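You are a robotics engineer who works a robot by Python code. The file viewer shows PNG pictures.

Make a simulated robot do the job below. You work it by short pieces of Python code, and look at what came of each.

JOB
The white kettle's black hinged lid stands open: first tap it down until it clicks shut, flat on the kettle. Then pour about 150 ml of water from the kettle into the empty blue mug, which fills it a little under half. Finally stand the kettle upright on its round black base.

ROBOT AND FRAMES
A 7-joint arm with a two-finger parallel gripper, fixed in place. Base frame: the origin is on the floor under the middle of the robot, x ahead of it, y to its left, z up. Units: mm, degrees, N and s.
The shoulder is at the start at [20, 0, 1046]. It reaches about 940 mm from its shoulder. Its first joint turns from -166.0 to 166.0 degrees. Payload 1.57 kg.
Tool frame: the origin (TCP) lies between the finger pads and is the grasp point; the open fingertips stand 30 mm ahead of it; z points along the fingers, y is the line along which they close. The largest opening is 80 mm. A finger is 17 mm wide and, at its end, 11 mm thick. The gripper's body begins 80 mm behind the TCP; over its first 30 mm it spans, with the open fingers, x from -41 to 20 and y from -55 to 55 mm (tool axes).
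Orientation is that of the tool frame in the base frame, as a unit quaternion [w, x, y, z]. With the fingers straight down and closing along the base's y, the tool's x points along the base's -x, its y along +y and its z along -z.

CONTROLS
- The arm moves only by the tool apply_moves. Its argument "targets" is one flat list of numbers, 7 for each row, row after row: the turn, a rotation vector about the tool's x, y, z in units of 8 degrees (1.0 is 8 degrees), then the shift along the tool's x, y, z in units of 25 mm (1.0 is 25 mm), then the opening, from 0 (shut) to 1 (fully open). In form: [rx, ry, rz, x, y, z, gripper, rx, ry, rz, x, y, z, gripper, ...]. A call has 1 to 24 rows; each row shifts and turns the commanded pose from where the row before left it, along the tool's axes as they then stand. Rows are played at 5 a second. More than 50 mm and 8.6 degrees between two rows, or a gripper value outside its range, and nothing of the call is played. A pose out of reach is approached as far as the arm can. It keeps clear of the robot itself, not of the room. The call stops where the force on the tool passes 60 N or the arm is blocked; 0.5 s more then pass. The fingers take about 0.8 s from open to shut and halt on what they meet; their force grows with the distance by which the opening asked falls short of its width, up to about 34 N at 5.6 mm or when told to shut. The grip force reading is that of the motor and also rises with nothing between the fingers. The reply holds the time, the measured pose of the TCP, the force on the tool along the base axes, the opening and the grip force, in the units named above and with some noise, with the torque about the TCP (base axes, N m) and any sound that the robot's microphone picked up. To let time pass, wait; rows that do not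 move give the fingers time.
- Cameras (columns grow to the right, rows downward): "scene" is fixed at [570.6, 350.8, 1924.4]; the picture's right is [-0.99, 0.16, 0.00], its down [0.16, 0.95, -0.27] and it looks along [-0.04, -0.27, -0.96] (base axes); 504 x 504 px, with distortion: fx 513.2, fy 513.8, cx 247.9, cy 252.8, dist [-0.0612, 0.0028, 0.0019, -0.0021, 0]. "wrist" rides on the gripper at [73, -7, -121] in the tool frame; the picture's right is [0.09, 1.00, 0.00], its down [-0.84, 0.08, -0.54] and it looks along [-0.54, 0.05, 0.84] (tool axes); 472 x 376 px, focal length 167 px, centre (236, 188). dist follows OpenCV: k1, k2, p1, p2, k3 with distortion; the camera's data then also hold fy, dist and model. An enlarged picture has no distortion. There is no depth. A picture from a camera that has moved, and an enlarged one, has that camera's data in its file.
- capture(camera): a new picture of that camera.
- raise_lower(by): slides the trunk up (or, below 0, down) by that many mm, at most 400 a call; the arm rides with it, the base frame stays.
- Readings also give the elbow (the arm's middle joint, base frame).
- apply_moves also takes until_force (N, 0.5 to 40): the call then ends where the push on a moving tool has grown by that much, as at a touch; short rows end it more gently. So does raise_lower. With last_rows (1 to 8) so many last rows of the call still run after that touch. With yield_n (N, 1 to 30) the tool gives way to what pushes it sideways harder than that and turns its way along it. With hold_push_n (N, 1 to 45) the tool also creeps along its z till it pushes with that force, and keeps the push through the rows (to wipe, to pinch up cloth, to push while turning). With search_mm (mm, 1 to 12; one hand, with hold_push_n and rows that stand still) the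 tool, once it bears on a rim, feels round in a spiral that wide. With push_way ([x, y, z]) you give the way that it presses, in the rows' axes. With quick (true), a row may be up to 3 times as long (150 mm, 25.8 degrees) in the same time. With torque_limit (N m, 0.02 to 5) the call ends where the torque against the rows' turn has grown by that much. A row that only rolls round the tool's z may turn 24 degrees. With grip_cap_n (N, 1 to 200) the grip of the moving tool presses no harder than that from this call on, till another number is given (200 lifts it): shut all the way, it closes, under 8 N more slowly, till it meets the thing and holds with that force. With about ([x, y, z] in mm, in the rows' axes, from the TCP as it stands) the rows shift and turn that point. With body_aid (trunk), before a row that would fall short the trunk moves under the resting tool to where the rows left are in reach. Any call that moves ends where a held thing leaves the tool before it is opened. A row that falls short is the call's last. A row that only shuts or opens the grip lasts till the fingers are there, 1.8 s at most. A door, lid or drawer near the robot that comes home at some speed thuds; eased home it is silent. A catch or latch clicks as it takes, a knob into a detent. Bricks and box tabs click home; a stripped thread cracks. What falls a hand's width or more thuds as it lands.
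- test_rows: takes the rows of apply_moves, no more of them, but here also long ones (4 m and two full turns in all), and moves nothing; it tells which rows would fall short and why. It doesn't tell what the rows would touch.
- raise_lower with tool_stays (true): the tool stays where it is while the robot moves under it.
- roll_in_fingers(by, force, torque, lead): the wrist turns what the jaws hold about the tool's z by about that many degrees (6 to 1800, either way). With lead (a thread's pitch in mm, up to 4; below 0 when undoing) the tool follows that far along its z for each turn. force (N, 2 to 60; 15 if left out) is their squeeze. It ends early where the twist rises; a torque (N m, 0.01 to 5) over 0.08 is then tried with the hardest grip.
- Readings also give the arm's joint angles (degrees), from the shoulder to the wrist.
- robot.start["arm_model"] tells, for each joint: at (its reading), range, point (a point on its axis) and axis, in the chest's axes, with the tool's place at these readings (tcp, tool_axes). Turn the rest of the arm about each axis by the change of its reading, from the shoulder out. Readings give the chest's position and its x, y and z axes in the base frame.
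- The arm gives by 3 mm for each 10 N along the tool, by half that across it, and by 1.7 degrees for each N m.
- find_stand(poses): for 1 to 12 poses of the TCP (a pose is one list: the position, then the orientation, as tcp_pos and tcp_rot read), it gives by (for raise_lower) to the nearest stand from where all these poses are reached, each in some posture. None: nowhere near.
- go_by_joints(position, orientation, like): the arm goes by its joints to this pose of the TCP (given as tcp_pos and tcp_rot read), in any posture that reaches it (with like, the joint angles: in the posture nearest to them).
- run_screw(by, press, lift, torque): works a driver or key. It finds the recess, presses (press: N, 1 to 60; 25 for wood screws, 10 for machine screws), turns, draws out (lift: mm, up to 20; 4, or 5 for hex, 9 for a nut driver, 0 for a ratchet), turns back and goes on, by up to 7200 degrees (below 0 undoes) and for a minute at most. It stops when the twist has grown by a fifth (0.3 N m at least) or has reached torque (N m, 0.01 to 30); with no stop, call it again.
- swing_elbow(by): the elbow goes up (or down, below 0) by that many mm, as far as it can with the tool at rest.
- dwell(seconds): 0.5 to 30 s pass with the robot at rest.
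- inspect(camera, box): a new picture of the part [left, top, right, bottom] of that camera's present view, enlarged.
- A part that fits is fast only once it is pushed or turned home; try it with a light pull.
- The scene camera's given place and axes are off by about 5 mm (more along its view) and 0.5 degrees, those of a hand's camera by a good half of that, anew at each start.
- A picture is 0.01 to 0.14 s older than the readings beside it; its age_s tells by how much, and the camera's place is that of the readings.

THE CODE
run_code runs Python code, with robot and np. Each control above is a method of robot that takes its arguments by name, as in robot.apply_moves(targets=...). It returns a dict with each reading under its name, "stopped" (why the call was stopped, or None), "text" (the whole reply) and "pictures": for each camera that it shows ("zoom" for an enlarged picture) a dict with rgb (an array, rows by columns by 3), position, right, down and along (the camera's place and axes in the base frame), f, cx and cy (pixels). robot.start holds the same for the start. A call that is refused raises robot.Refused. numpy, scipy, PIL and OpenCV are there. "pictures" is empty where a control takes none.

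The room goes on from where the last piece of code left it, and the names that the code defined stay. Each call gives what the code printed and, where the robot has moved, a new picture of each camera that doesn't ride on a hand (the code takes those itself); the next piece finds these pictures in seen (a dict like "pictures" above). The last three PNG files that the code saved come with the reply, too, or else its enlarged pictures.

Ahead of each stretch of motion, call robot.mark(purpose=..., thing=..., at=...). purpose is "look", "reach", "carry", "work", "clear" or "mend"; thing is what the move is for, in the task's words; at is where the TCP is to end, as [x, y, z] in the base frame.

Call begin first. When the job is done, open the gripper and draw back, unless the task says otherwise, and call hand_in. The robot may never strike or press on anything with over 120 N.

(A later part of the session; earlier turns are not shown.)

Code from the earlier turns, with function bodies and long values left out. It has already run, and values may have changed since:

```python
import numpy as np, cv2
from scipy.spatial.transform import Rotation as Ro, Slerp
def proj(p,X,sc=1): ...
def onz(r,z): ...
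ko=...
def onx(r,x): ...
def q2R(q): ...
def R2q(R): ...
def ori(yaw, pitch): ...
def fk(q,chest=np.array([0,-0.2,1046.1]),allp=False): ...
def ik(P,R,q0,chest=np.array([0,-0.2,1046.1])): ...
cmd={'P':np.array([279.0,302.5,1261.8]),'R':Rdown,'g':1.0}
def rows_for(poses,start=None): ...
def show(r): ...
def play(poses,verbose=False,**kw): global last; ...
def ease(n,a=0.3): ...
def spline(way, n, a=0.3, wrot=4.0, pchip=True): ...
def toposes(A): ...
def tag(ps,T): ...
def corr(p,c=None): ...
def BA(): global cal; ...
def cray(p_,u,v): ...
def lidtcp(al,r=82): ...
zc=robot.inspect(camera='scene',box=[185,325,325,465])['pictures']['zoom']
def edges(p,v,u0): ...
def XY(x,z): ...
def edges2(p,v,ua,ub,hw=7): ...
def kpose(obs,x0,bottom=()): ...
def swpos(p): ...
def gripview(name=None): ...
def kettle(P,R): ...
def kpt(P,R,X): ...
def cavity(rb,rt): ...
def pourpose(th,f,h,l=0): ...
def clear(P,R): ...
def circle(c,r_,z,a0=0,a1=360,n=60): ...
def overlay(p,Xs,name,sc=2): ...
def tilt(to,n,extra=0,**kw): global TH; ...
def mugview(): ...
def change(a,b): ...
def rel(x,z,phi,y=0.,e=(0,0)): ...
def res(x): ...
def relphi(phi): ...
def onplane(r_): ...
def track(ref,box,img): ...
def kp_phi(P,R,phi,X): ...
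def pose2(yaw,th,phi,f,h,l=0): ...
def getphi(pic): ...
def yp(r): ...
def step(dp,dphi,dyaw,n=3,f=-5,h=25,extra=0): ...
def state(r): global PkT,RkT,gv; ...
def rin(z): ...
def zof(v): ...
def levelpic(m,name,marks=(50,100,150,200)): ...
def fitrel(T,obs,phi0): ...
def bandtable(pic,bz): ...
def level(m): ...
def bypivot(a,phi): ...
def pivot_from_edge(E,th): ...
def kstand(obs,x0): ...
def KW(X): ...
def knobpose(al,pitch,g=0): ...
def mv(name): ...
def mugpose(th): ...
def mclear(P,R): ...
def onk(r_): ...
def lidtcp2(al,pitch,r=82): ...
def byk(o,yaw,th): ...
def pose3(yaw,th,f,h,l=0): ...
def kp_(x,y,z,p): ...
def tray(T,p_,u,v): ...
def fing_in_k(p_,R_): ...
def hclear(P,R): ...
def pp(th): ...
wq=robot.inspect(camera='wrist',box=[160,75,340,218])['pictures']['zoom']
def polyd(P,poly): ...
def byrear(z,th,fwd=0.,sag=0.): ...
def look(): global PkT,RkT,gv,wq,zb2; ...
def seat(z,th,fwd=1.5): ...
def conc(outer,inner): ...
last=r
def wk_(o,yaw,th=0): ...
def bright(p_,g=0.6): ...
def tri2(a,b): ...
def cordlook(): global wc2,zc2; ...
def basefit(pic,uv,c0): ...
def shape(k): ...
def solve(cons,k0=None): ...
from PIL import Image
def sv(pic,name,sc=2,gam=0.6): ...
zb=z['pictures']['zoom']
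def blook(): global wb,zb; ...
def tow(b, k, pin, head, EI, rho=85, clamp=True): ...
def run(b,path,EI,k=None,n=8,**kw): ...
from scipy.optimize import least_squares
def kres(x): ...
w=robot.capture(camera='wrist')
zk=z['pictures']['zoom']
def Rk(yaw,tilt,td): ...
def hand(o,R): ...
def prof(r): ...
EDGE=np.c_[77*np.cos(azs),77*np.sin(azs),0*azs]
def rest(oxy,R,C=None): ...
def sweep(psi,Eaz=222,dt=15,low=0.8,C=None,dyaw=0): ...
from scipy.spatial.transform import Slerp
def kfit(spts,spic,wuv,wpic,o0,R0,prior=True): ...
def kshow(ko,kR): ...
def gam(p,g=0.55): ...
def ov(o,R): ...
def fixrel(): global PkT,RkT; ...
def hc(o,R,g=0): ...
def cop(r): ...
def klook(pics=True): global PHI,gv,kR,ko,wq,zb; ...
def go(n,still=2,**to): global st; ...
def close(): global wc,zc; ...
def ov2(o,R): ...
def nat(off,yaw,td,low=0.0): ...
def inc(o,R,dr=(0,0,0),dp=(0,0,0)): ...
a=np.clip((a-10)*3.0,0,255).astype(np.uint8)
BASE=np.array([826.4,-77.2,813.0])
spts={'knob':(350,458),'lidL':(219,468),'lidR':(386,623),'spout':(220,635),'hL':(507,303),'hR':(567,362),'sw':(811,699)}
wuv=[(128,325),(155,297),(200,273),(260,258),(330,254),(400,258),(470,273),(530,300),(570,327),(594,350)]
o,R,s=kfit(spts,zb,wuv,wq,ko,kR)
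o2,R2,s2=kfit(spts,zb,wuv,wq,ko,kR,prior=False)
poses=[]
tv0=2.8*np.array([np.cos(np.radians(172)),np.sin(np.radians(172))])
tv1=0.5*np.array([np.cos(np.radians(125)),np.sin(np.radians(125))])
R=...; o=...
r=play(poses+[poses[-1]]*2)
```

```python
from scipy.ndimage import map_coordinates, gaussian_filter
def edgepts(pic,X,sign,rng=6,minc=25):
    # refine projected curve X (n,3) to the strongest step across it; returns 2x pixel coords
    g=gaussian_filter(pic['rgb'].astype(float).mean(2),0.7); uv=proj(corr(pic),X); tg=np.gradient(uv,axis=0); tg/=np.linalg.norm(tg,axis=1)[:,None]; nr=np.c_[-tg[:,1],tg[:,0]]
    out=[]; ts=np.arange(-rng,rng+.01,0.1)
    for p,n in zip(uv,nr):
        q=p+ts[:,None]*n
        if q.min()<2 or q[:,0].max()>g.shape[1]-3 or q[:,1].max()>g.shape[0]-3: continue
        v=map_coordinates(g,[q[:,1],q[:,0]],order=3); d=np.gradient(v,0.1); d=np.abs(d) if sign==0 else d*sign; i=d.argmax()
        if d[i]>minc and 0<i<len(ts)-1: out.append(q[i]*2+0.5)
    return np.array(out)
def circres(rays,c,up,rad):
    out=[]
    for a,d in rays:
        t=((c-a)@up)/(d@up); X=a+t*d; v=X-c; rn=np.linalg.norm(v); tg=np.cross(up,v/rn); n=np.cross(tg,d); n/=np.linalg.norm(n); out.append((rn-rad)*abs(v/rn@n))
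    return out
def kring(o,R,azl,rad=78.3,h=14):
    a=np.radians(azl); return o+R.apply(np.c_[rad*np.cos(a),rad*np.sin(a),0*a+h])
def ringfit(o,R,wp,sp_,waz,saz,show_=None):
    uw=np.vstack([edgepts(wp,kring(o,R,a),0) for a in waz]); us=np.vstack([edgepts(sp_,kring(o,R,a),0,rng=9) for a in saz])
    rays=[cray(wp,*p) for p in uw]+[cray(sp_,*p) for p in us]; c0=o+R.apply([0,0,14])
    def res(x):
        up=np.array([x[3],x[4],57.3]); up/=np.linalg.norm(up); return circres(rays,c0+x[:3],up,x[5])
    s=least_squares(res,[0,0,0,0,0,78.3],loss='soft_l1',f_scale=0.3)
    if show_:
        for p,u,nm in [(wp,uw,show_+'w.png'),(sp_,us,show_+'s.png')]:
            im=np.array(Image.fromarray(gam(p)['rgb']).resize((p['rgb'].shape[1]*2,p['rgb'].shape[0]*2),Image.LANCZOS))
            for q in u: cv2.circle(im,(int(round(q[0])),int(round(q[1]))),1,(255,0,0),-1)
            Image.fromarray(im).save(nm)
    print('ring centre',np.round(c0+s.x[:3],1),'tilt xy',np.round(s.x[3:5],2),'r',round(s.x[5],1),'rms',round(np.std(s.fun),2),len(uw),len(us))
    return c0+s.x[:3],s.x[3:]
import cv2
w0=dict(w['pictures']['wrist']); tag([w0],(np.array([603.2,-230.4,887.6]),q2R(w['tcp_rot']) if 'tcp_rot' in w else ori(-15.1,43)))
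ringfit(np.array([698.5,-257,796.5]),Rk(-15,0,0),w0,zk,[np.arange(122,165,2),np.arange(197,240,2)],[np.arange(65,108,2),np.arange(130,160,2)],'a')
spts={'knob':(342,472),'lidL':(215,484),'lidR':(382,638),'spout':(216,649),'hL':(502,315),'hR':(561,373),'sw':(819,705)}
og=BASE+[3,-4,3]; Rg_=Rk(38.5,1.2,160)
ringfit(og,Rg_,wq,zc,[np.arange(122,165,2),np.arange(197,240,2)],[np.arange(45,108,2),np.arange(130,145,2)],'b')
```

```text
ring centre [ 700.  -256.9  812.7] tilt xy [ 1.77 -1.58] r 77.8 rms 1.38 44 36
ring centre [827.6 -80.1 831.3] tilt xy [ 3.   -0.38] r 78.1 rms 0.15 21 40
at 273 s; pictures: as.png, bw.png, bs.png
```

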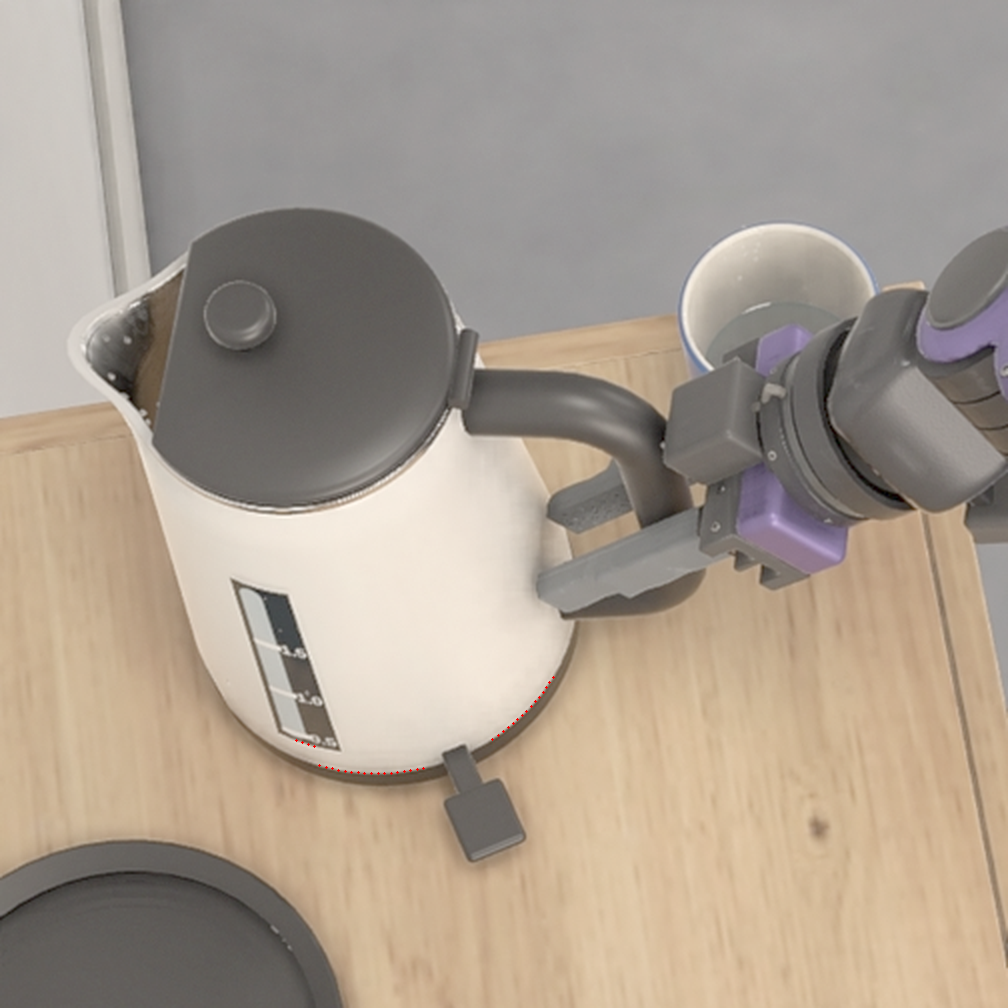

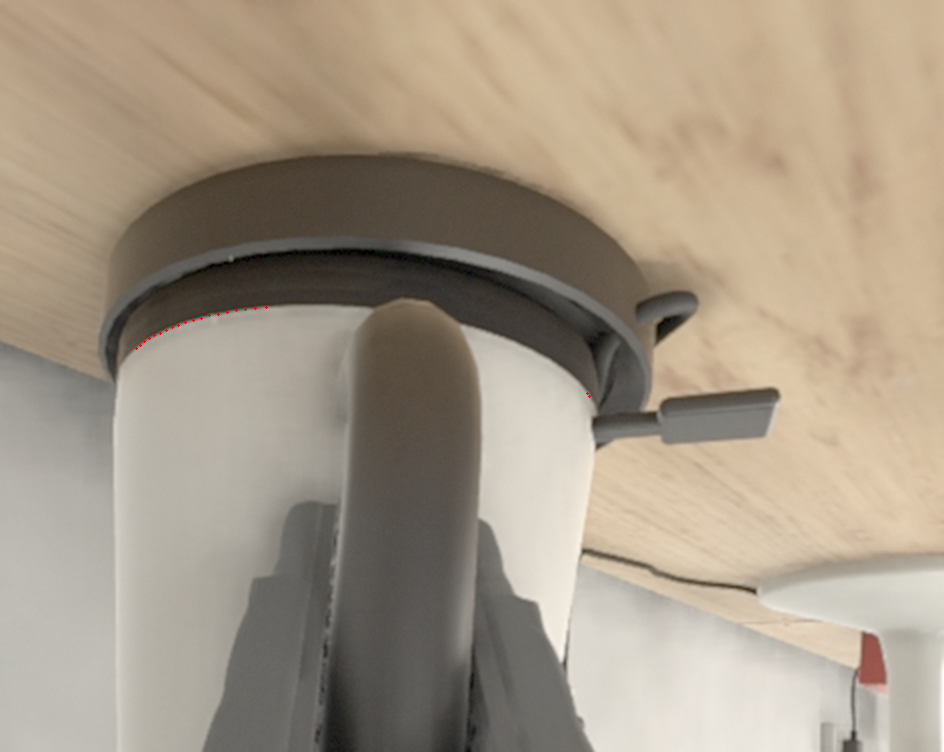

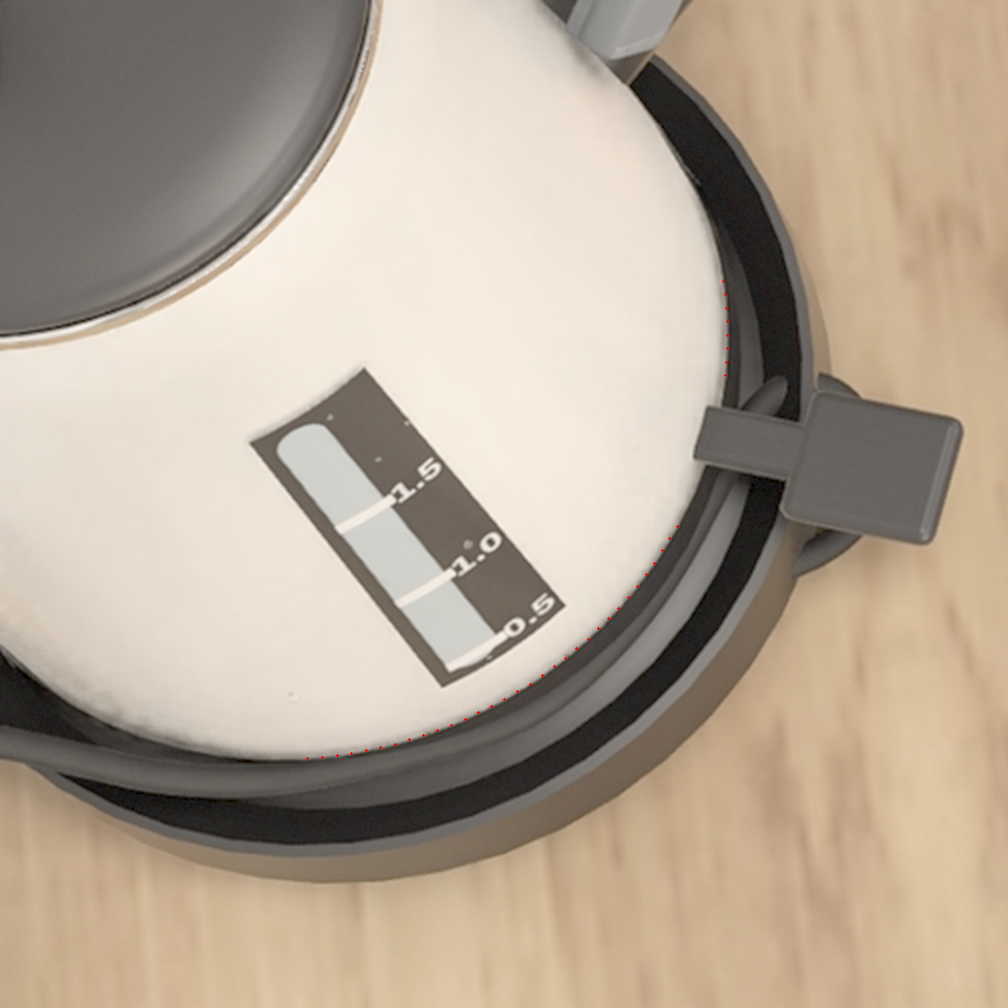

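```python
def cfit(rays,c0,rad=None,z=None,up=(0,0,1)):
    up=np.array(up,float); up/=np.linalg.norm(up)
    def res(x): return circres(rays,np.array([x[0],x[1],x[2] if z is None else z]),up,x[3] if rad is None else rad)
    s=least_squares(res,[*c0,rad or 62],loss='cauchy',f_scale=0.3); x=s.x.copy()
    if z is not None: x[2]=z
    return x,np.median(np.abs(s.fun))
def pose2(o,yaw,wp,sp_,lp,saz,name=None):
    R=Rk(yaw,0,0); o=np.array(o,float)
    for it in range(2):
        uw=np.vstack([edgepts(wp,kring(o,R,a,78,16),0,rng=4 if wp['f']<200 else 7) for a in [np.arange(122,158,2),np.arange(200,240,2)]]); us=np.vstack([edgepts(sp_,kring(o,R,a,78,16),0,rng=4 if sp_['f']<2000 else 8) for a in saz])
        x,e=cfit([cray(wp,*p) for p in uw]+[cray(sp_,*p) for p in us],o+[0,0,16],rad=78); o=x[:3]-[0,0,16]
    ot=o.copy()
    for it in range(3):
        ul=edgepts(lp,kring(ot,R,np.r_[np.arange(205,312,2)],60.5,201),0,rng=7 if it==0 else 3)
        ul2=edgepts(lp,kring(ot,R,np.r_[np.arange(48,160,2)],60.5,201),0,rng=7 if it==0 else 3); ul=np.vstack([ul,ul2])
        y,e2=cfit([cray(lp,*p) for p in ul],ot+[0,0,201],z=o[2]+201); ot=y[:3]-[0,0,201]
    print('foot',np.round(o,1),round(e,2),len(uw),len(us),'lid-foot',np.round(ot-o,1)[:2],'lid r',round(y[3],1),round(e2,2))
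    if name:
        im=np.array(Image.fromarray(gam(lp)['rgb']).resize((1008,1008),Image.LANCZOS))
        for q in ul: cv2.circle(im,(int(round(q[0])),int(round(q[1]))),1,(255,0,0),-1)
        Image.fromarray(im).save(name)
    return o,ot
pose2([699.5,-257,796.5],-15,w0,zk,zk,[np.arange(80,108,2),np.arange(130,160,2)],'a.png')
pose2([828,-80.5,815.5],38.5,wq,zc,zb,[np.arange(50,108,2),np.arange(130,145,2)],'b.png')
def basenow(pic):
    c=BASE[:2].copy()
    X=np.vstack([circle(c,89.7,796.5,62,140,40)]); u=edgepts(pic,X,0,rng=6,minc=8)
    X2=circle(c,89.7,820.3,192,225,20); u2=edgepts(pic,X2,0,rng=6,minc=8)
    r1=[cray(pic,*p) for p in u]; r2=[cray(pic,*p) for p in u2]; U=np.array([0,0,1.])
    s=least_squares(lambda x: circres(r1,np.array([x[0],x[1],796.5]),U,89.7)+circres(r2,np.array([x[0],x[1],820.3]),U,89.7),c,loss='cauchy',f_scale=0.3); print('base',np.round(s.x,1),len(u),len(u2)); return s.x
basenow(zc)
```

```text
foot [ 701.  -257.5  798. ] 0.2 38 29 lid-foot [0.2 2.9] lid r 60.9 0.2
foot [828.5 -80.3 815.9] 0.19 38 37 lid-foot [-0.6  0.9] lid r 59.3 0.13
base [826.9 -76.8] 40 18
at 273 s; pictures: a.png, b.png
```

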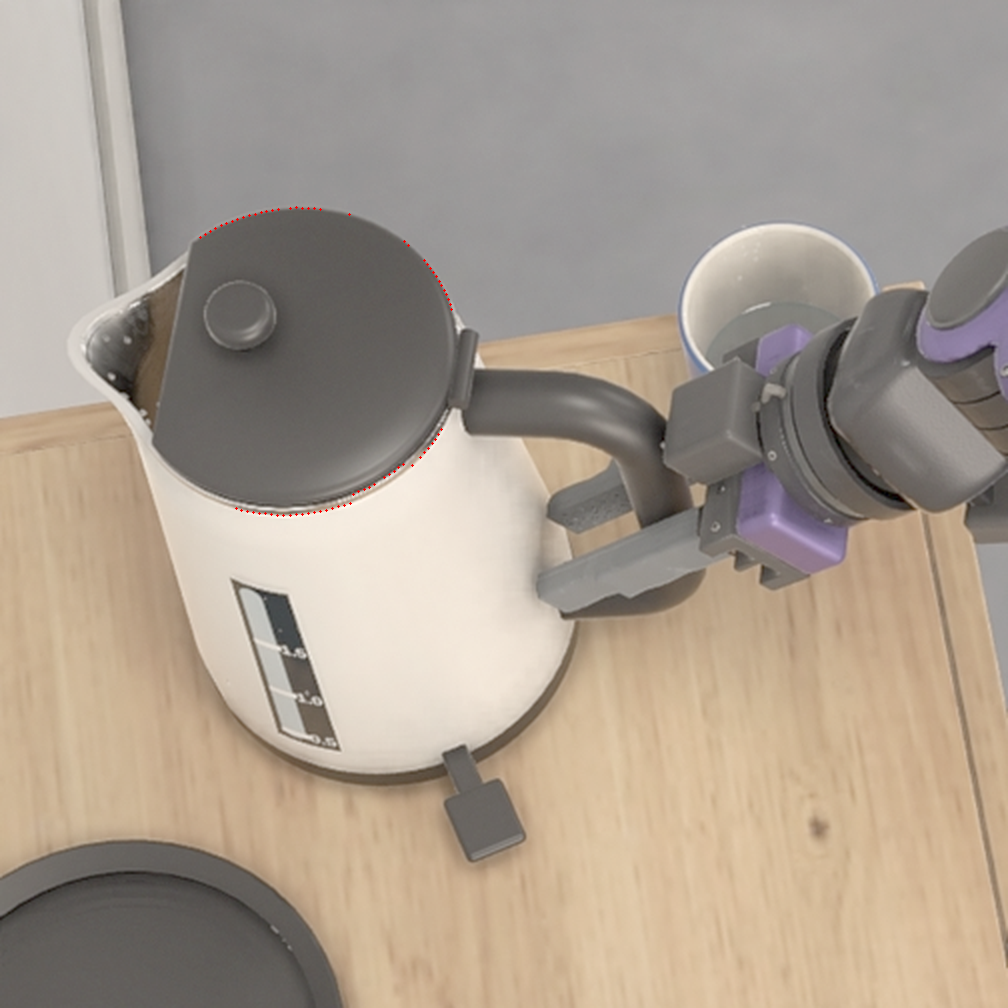

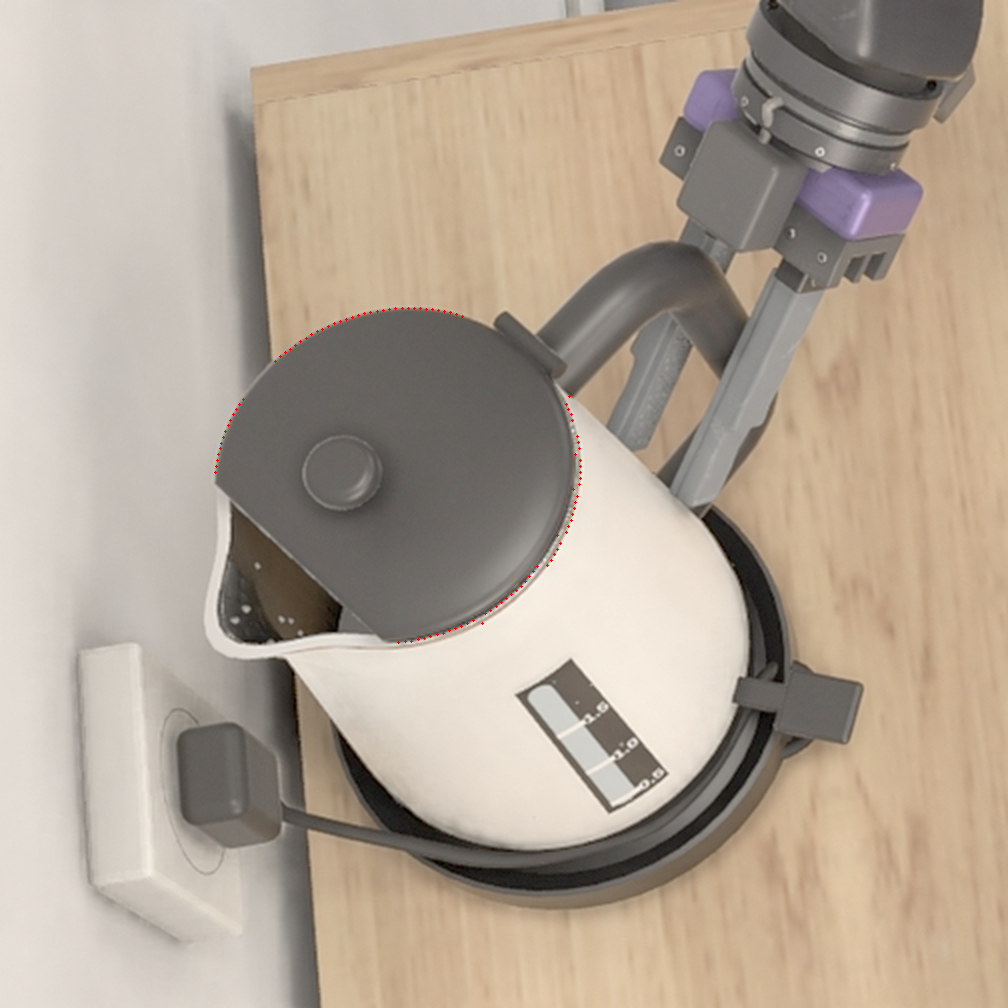

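```python
c0=cmd['P'].copy(); Rc0=cmd['R']
D=np.array([-1.0,2.8,-0.7]); axp=np.array([-np.sin(np.radians(41)),np.cos(np.radians(41)),0])
poses=[(c0+D*t,Ro.from_rotvec(axp*np.radians(0.4*t))*Rc0,0) for t in [0.3,0.65,1,1,1]]
r=play(poses); klook(); close(); sv(wq,'w0.png',2,0.5)
pose2([827.5,-78.5,815.9],38.5,wq,zc,zb,[np.arange(50,108,2),np.arange(130,145,2)]); basenow(zc)
```

```text
t 273.6 P [747.7, -140.0, 906.3] yaw 41.8 pitch 39.1 roll 0.4 F [5.2, -4.3, -0.6] M [-0.13, -0.09, -0.63] w 23.0 34.3 q [1.9, 68.9, -47.4, 59.9, 101.0, 74.5, -104.8] stop None
phi (38.12, 23) off [-8.2 -0.1 -1. ] yaw 42.4 tilt 1.1 dir 67 low -2.5 gap -6.2 at az 169
F [ 5.2 -4.3 11.6] M about base [161. 580.  35.] cop [-50.  14.]
foot [828.9 -79.2 815.7] 0.22 38 37 lid-foot [-1.3  1.4] lid r 60.0 0.27
base [826.8 -76.8] 40 17
at 274 s; pictures: scene, z.png, w.png, w0.png
```

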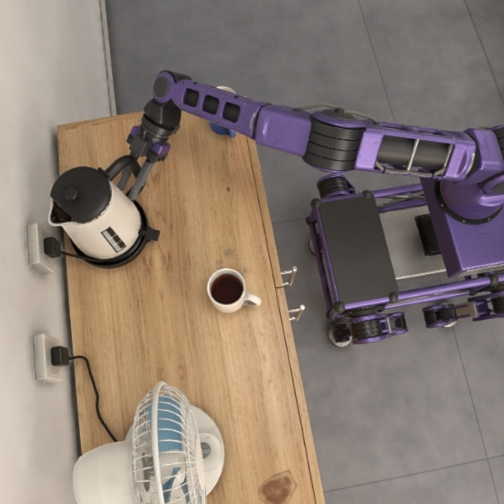

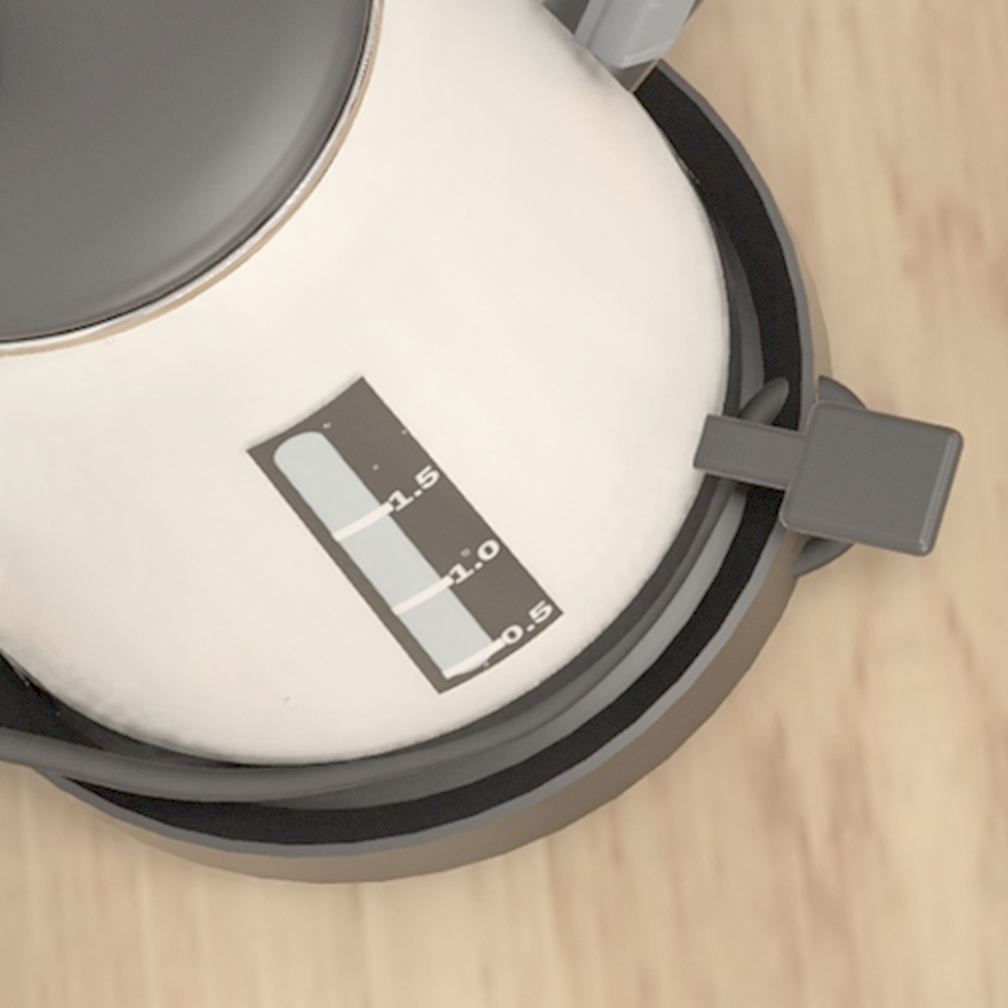

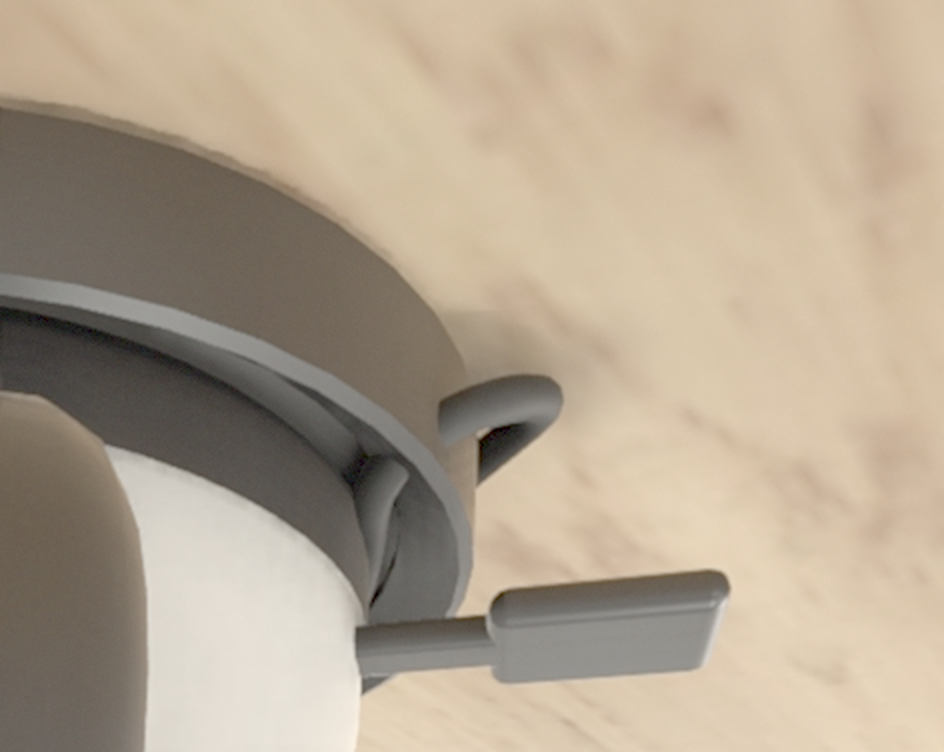

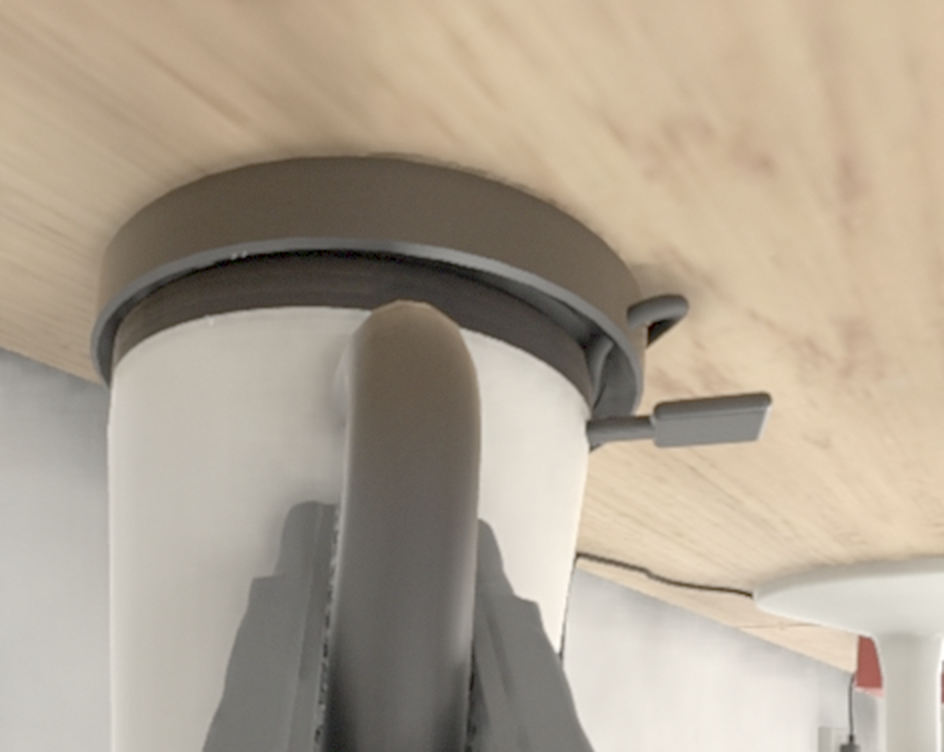

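```python
Pm=np.array(last['tcp_pos']); print(cmd['P']-Pm, np.degrees((cmd['R']*q2R(last['tcp_rot']).inv()).as_rotvec()))
zax=cmd['R'].apply([0,0,1]); pc=np.degrees(np.arcsin(-zax[2])); print(pc)
P1=np.array([Pm[0]+1.2,Pm[1]-0.3,cmd['P'][2]]); R1=ori(41.3,pc)
P2=np.array([Pm[0]+0.6,Pm[1]-1.0,Pm[2]]); R2=ori(41.3,39); ax=R2.apply([0,0,1])
END=[610,-215,1010]
robot.mark(purpose='clear',thing='white kettle',at=END)
poses=[((P1+cmd['P'])/2,Slerp([0,1],Ro.concatenate([cmd['R'],R1]))(0.5),0),(P1,R1,0),(P1,R1,0.6),((P1+P2)/2,R1,0.6),(P2,R2,0.6)]
way=[[*P2,41.3,39,0.6],[*(P2-35*ax),41,39,0.6],[*(P2-75*ax),39,39,0.7],[660,-205,980,33,39,0.9],[*END,24,39,1.0]]
poses+=toposes(spline(way,14))
print(robot.test_rows(targets=rows_for(poses))['text'])
r=play(poses,True)
zb=robot.inspect(camera='scene',box=[15,115,185,285])['pictures']['zoom']; sv(zb,'z0.png')
zc=robot.inspect(camera='scene',box=[80,195,164,279])['pictures']['zoom']; sv(zc,'z.png',2,0.5)
wf=robot.capture(camera='wrist')['pictures']['wrist']; tag([wf],(np.array(last['tcp_pos']),q2R(last['tcp_rot']))); sv(wf,'w.png',2,0.6)
```

```text
[ 1.2276086   5.58750124 -2.44403798] [0.95989703 1.3922064  1.38773108]
39.48949164241765
every row is in reach
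clock: 278.5
tcp_pos: [609.3, -215.8, 1009.1]
tcp_rot: [0.42, -0.185, 0.884, 0.09]
contact_force: [0.5, -0.1, -0.3]
moment: [0.0, -0.01, 0.01]
grip_width: 78.2
gripper_force: 0.1
joint angles: [-7.0, 46.6, -60.3, 96.3, 98.2, 74.3, -110.4]
elbow: [293.2, 2.5, 1278.1]
joints allow a turn about the tool's z of: [280.0, -60.0]
trunk travel left (down, up): [-61.0, 54.0]
chest position: [-1.2, 0.4, 1045.8]
chest axes: [[1.0, 0.0, 0.0], [0.0, 1.0, 0.0], [0.0, 0.0, 1.0]]
stops so far: 1
t 278.5 P [609.3, -215.8, 1009.1] yaw 23.7 pitch 39.1 roll 0.2 F [0.5, -0.1, -0.3] M [0.0, -0.01, 0.01] w 78.2 0.1 q [-7.0, 46.6, -60.3, 96.3, 98.2, 74.3, -110.4] stop None
at 279 s; pictures: scene, z0.png, z.png, w.png
```

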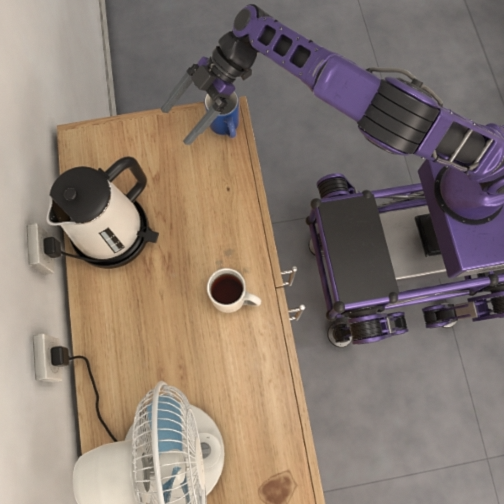

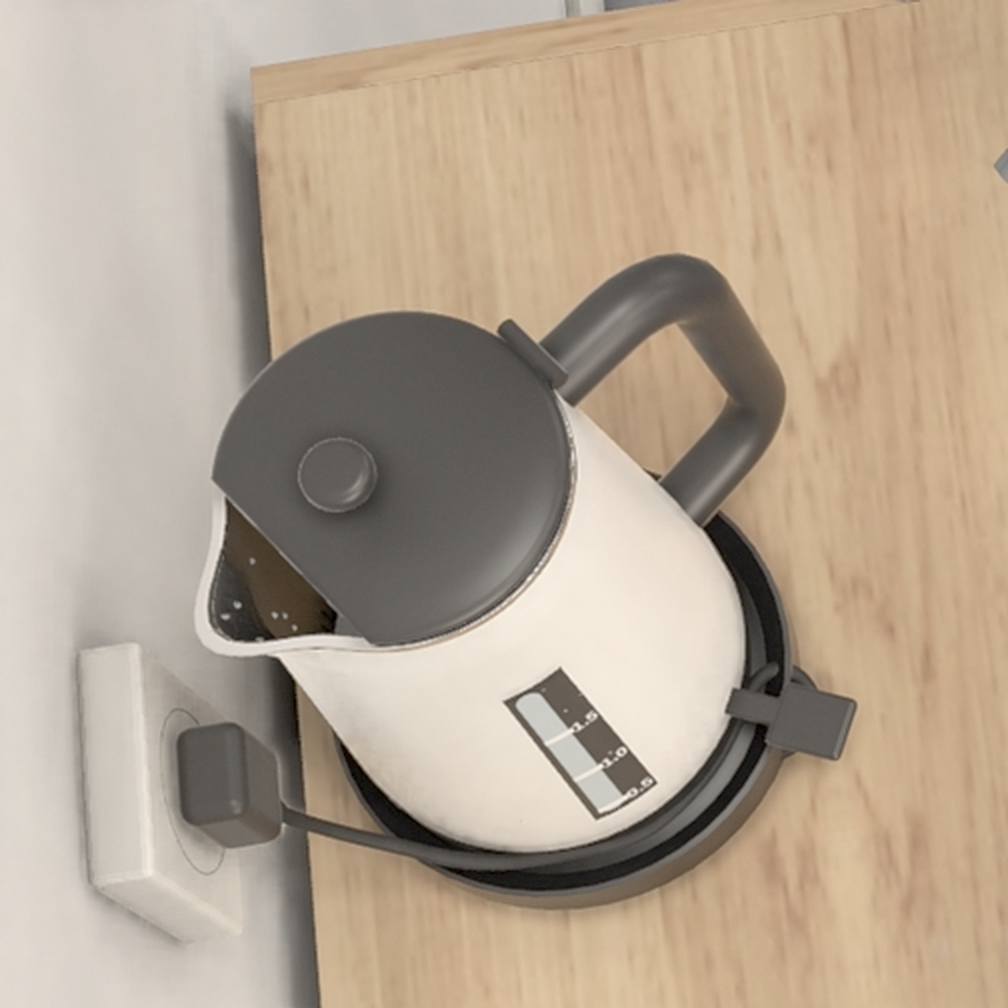

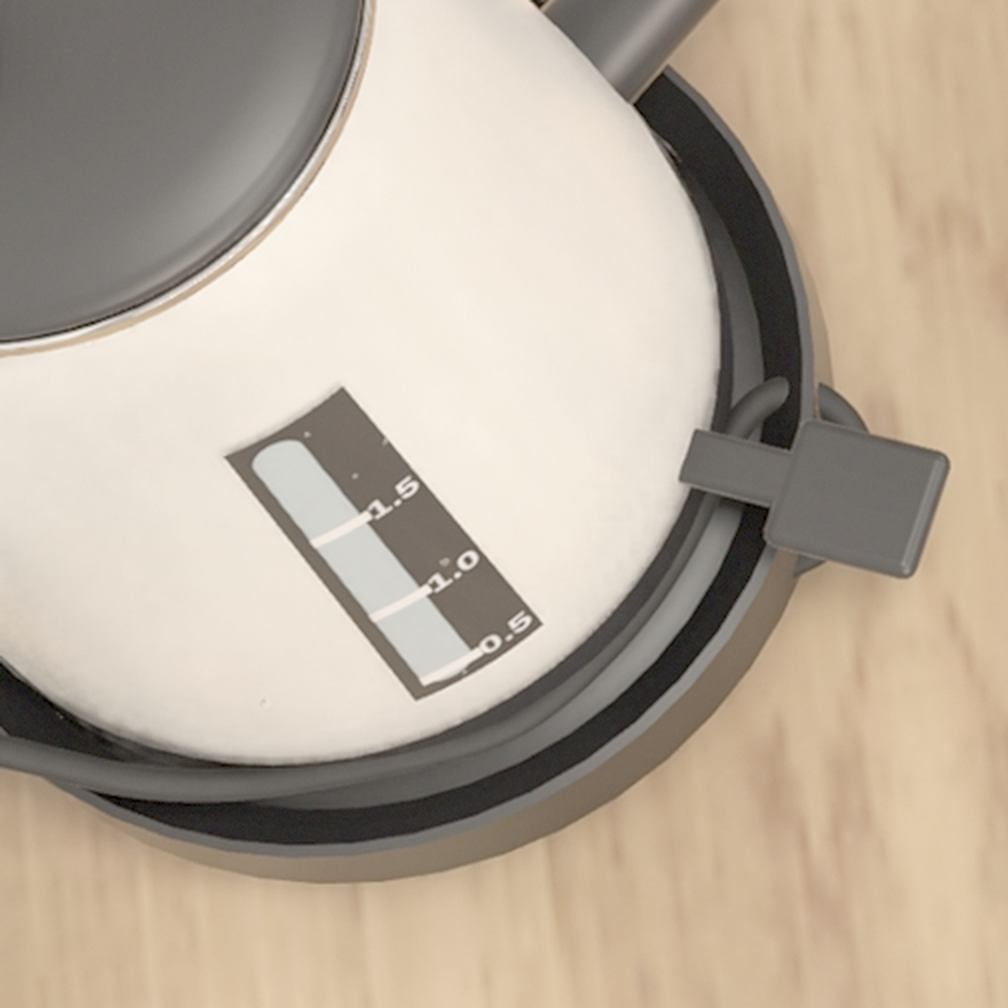

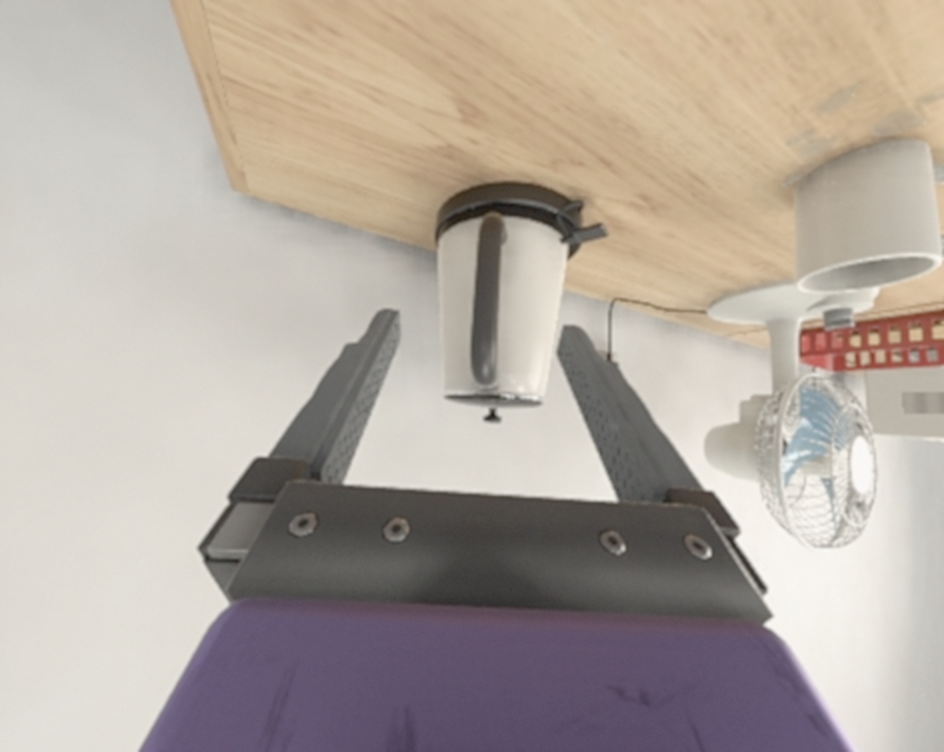

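```python
zc_a=zc
d=robot.dwell(seconds=3); print([l for l in d['text'].split('\n') if 'sound' in l.lower() or 'heard' in l.lower()])
T=(np.array(last['tcp_pos']),q2R(last['tcp_rot']))
zc=robot.inspect(camera='scene',box=[80,195,164,279])['pictures']['zoom']
zb=robot.inspect(camera='scene',box=[15,115,185,285])['pictures']['zoom']
wq=robot.inspect(camera='wrist',box=[170,80,345,220])['pictures']['zoom']; tag([wq],T)
for p in (zc_a,zc): pose2([830,-78.8,815.5],34.5,wq,p,zb,[np.arange(54,110,2),np.arange(132,150,2)])
print(np.round(basenow(zc)-[809.5,-62.5],1))
Image.fromarray(gam(wq,0.6)['rgb'][::-1,::-1]).resize((1416,1128),Image.LANCZOS).save('w.png')
zm=robot.inspect(camera='scene',box=[180,70,264,154])['pictures']['zoom']; sv(zm,'m.png',2,0.9)
s_=robot.capture(camera='scene')['pictures']['scene']
Image.fromarray(np.hstack([robot.start['pictures']['scene']['rgb'][:,:330],s_['rgb'][:,:330]])).resize((1320,1008),Image.LANCZOS).save('cmp.png')
```

```text
[]
foot [830.4 -80.4 813.6] 0.1 38 37 lid-foot [-0.8  2. ] lid r 60.5 0.18
foot [830.4 -80.4 813.6] 0.1 38 37 lid-foot [-0.8  2. ] lid r 60.5 0.18
base [826.8 -76.8] 40 16
[ 17.3 -14.3]
at 282 s; pictures: scene, w.png, m.png, cmp.png
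```

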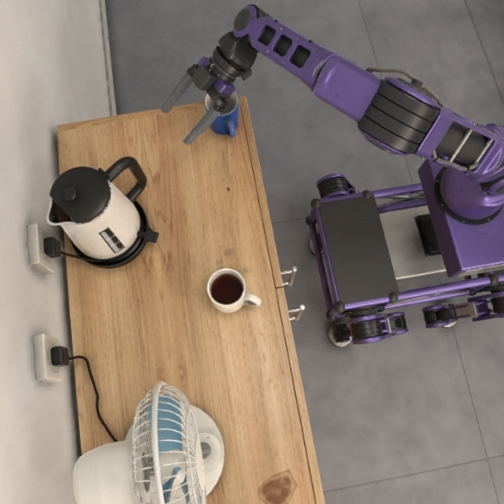

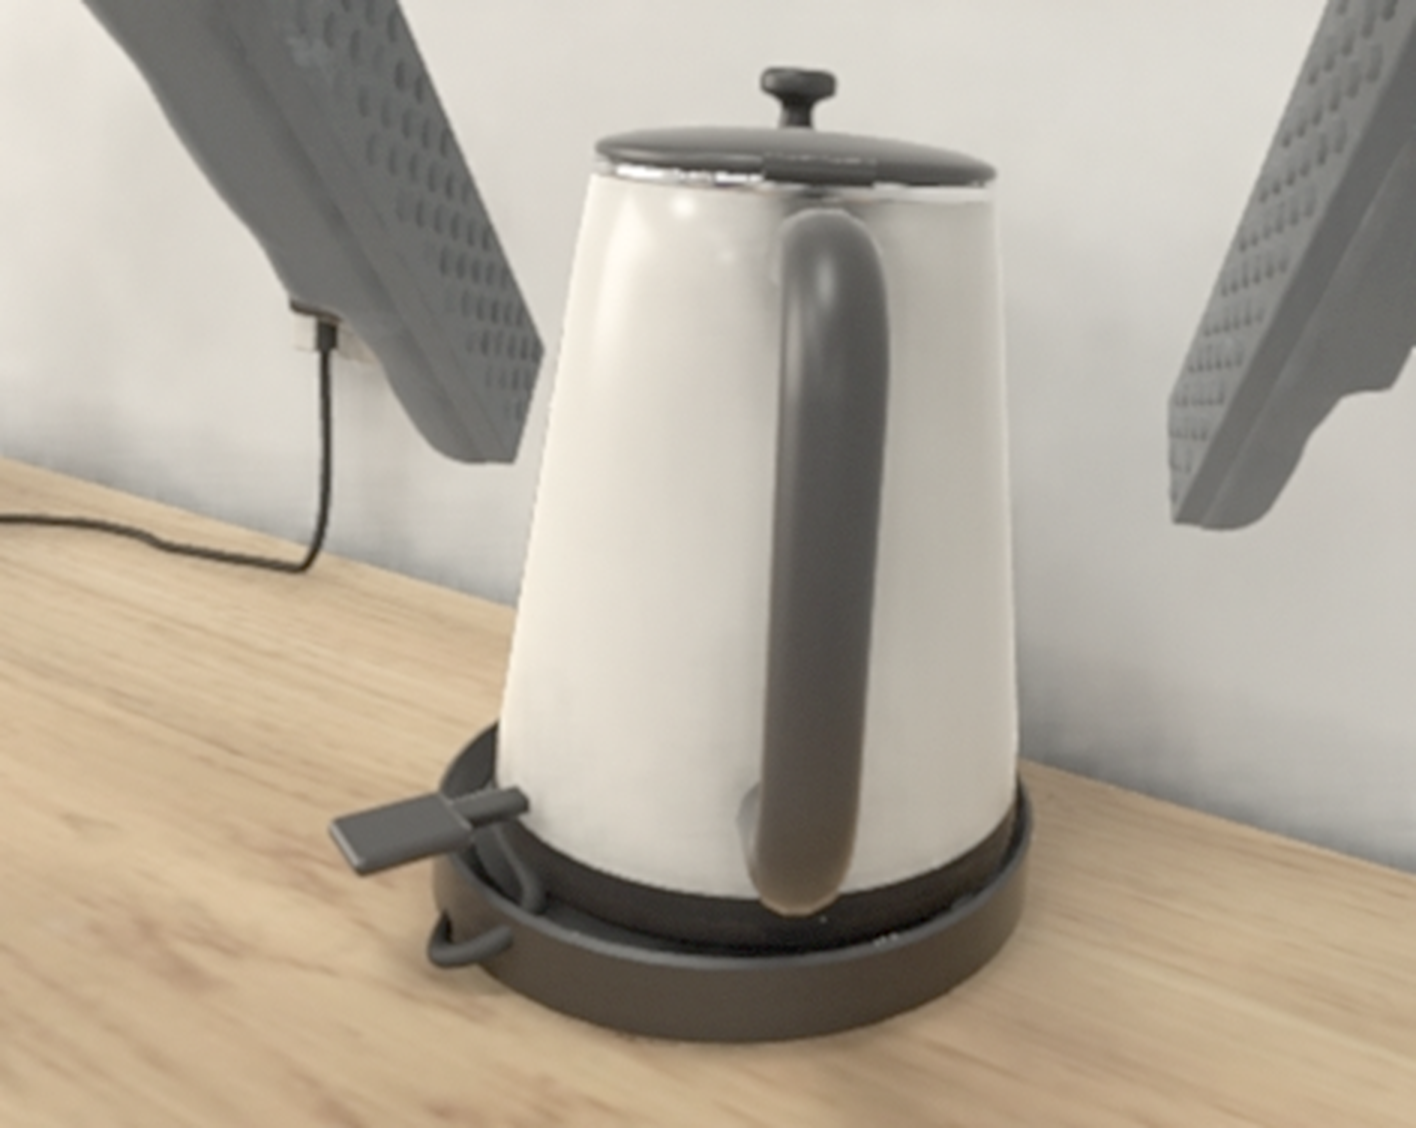

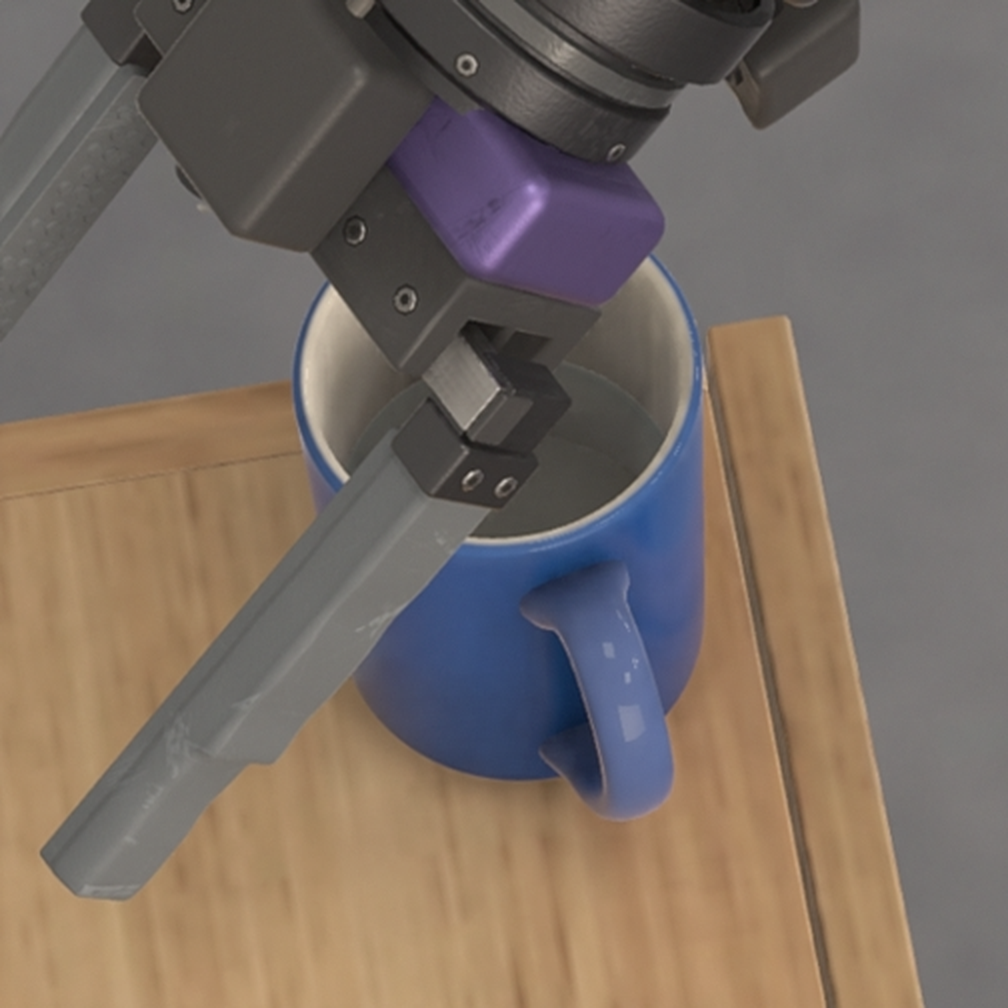

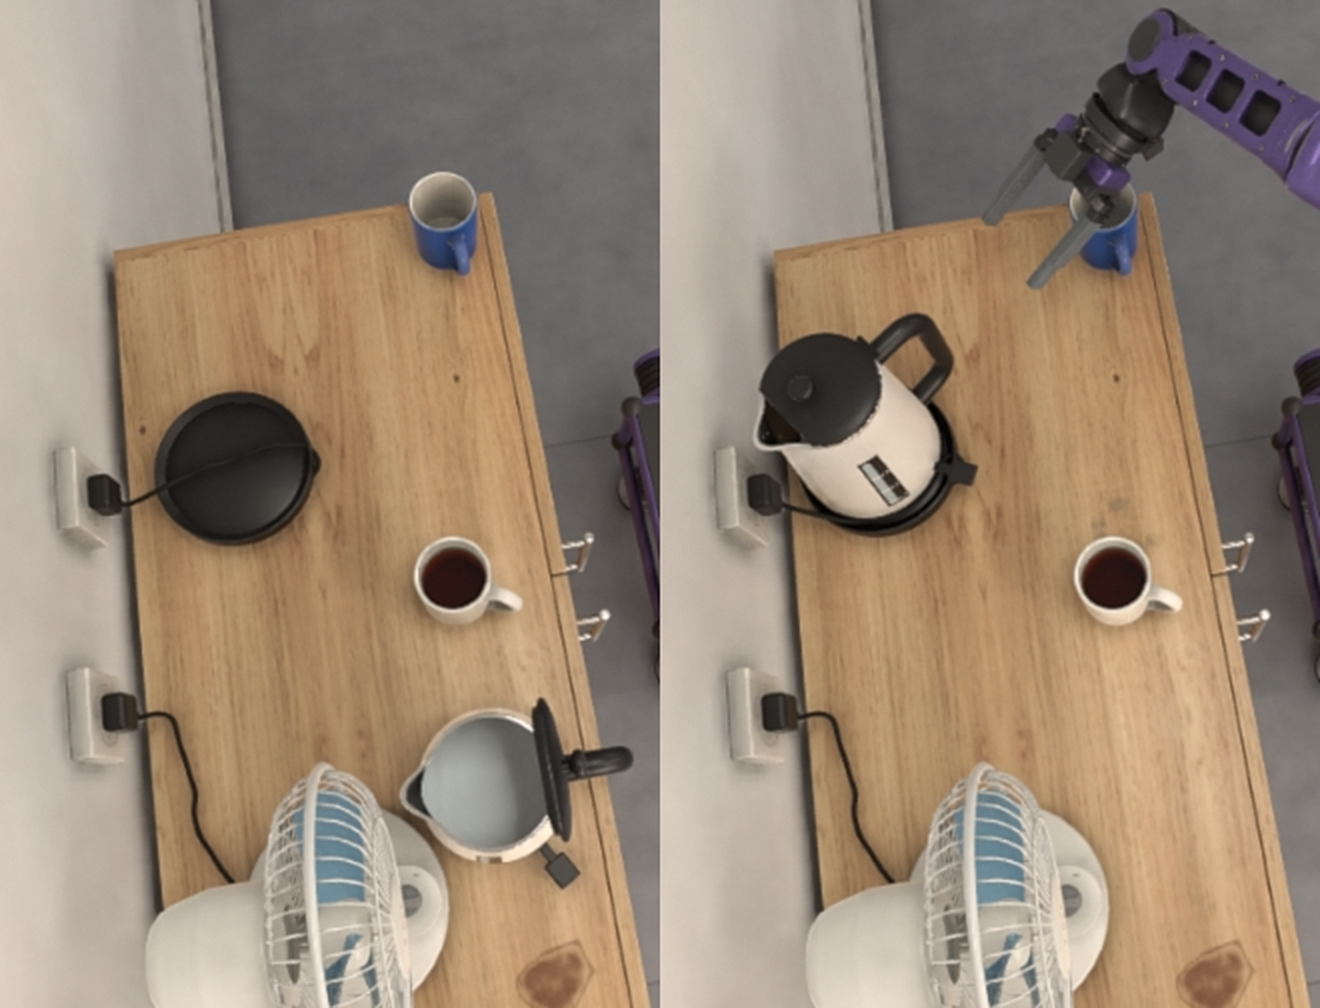

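Request:
hand_in()

```text
Handed in.
```

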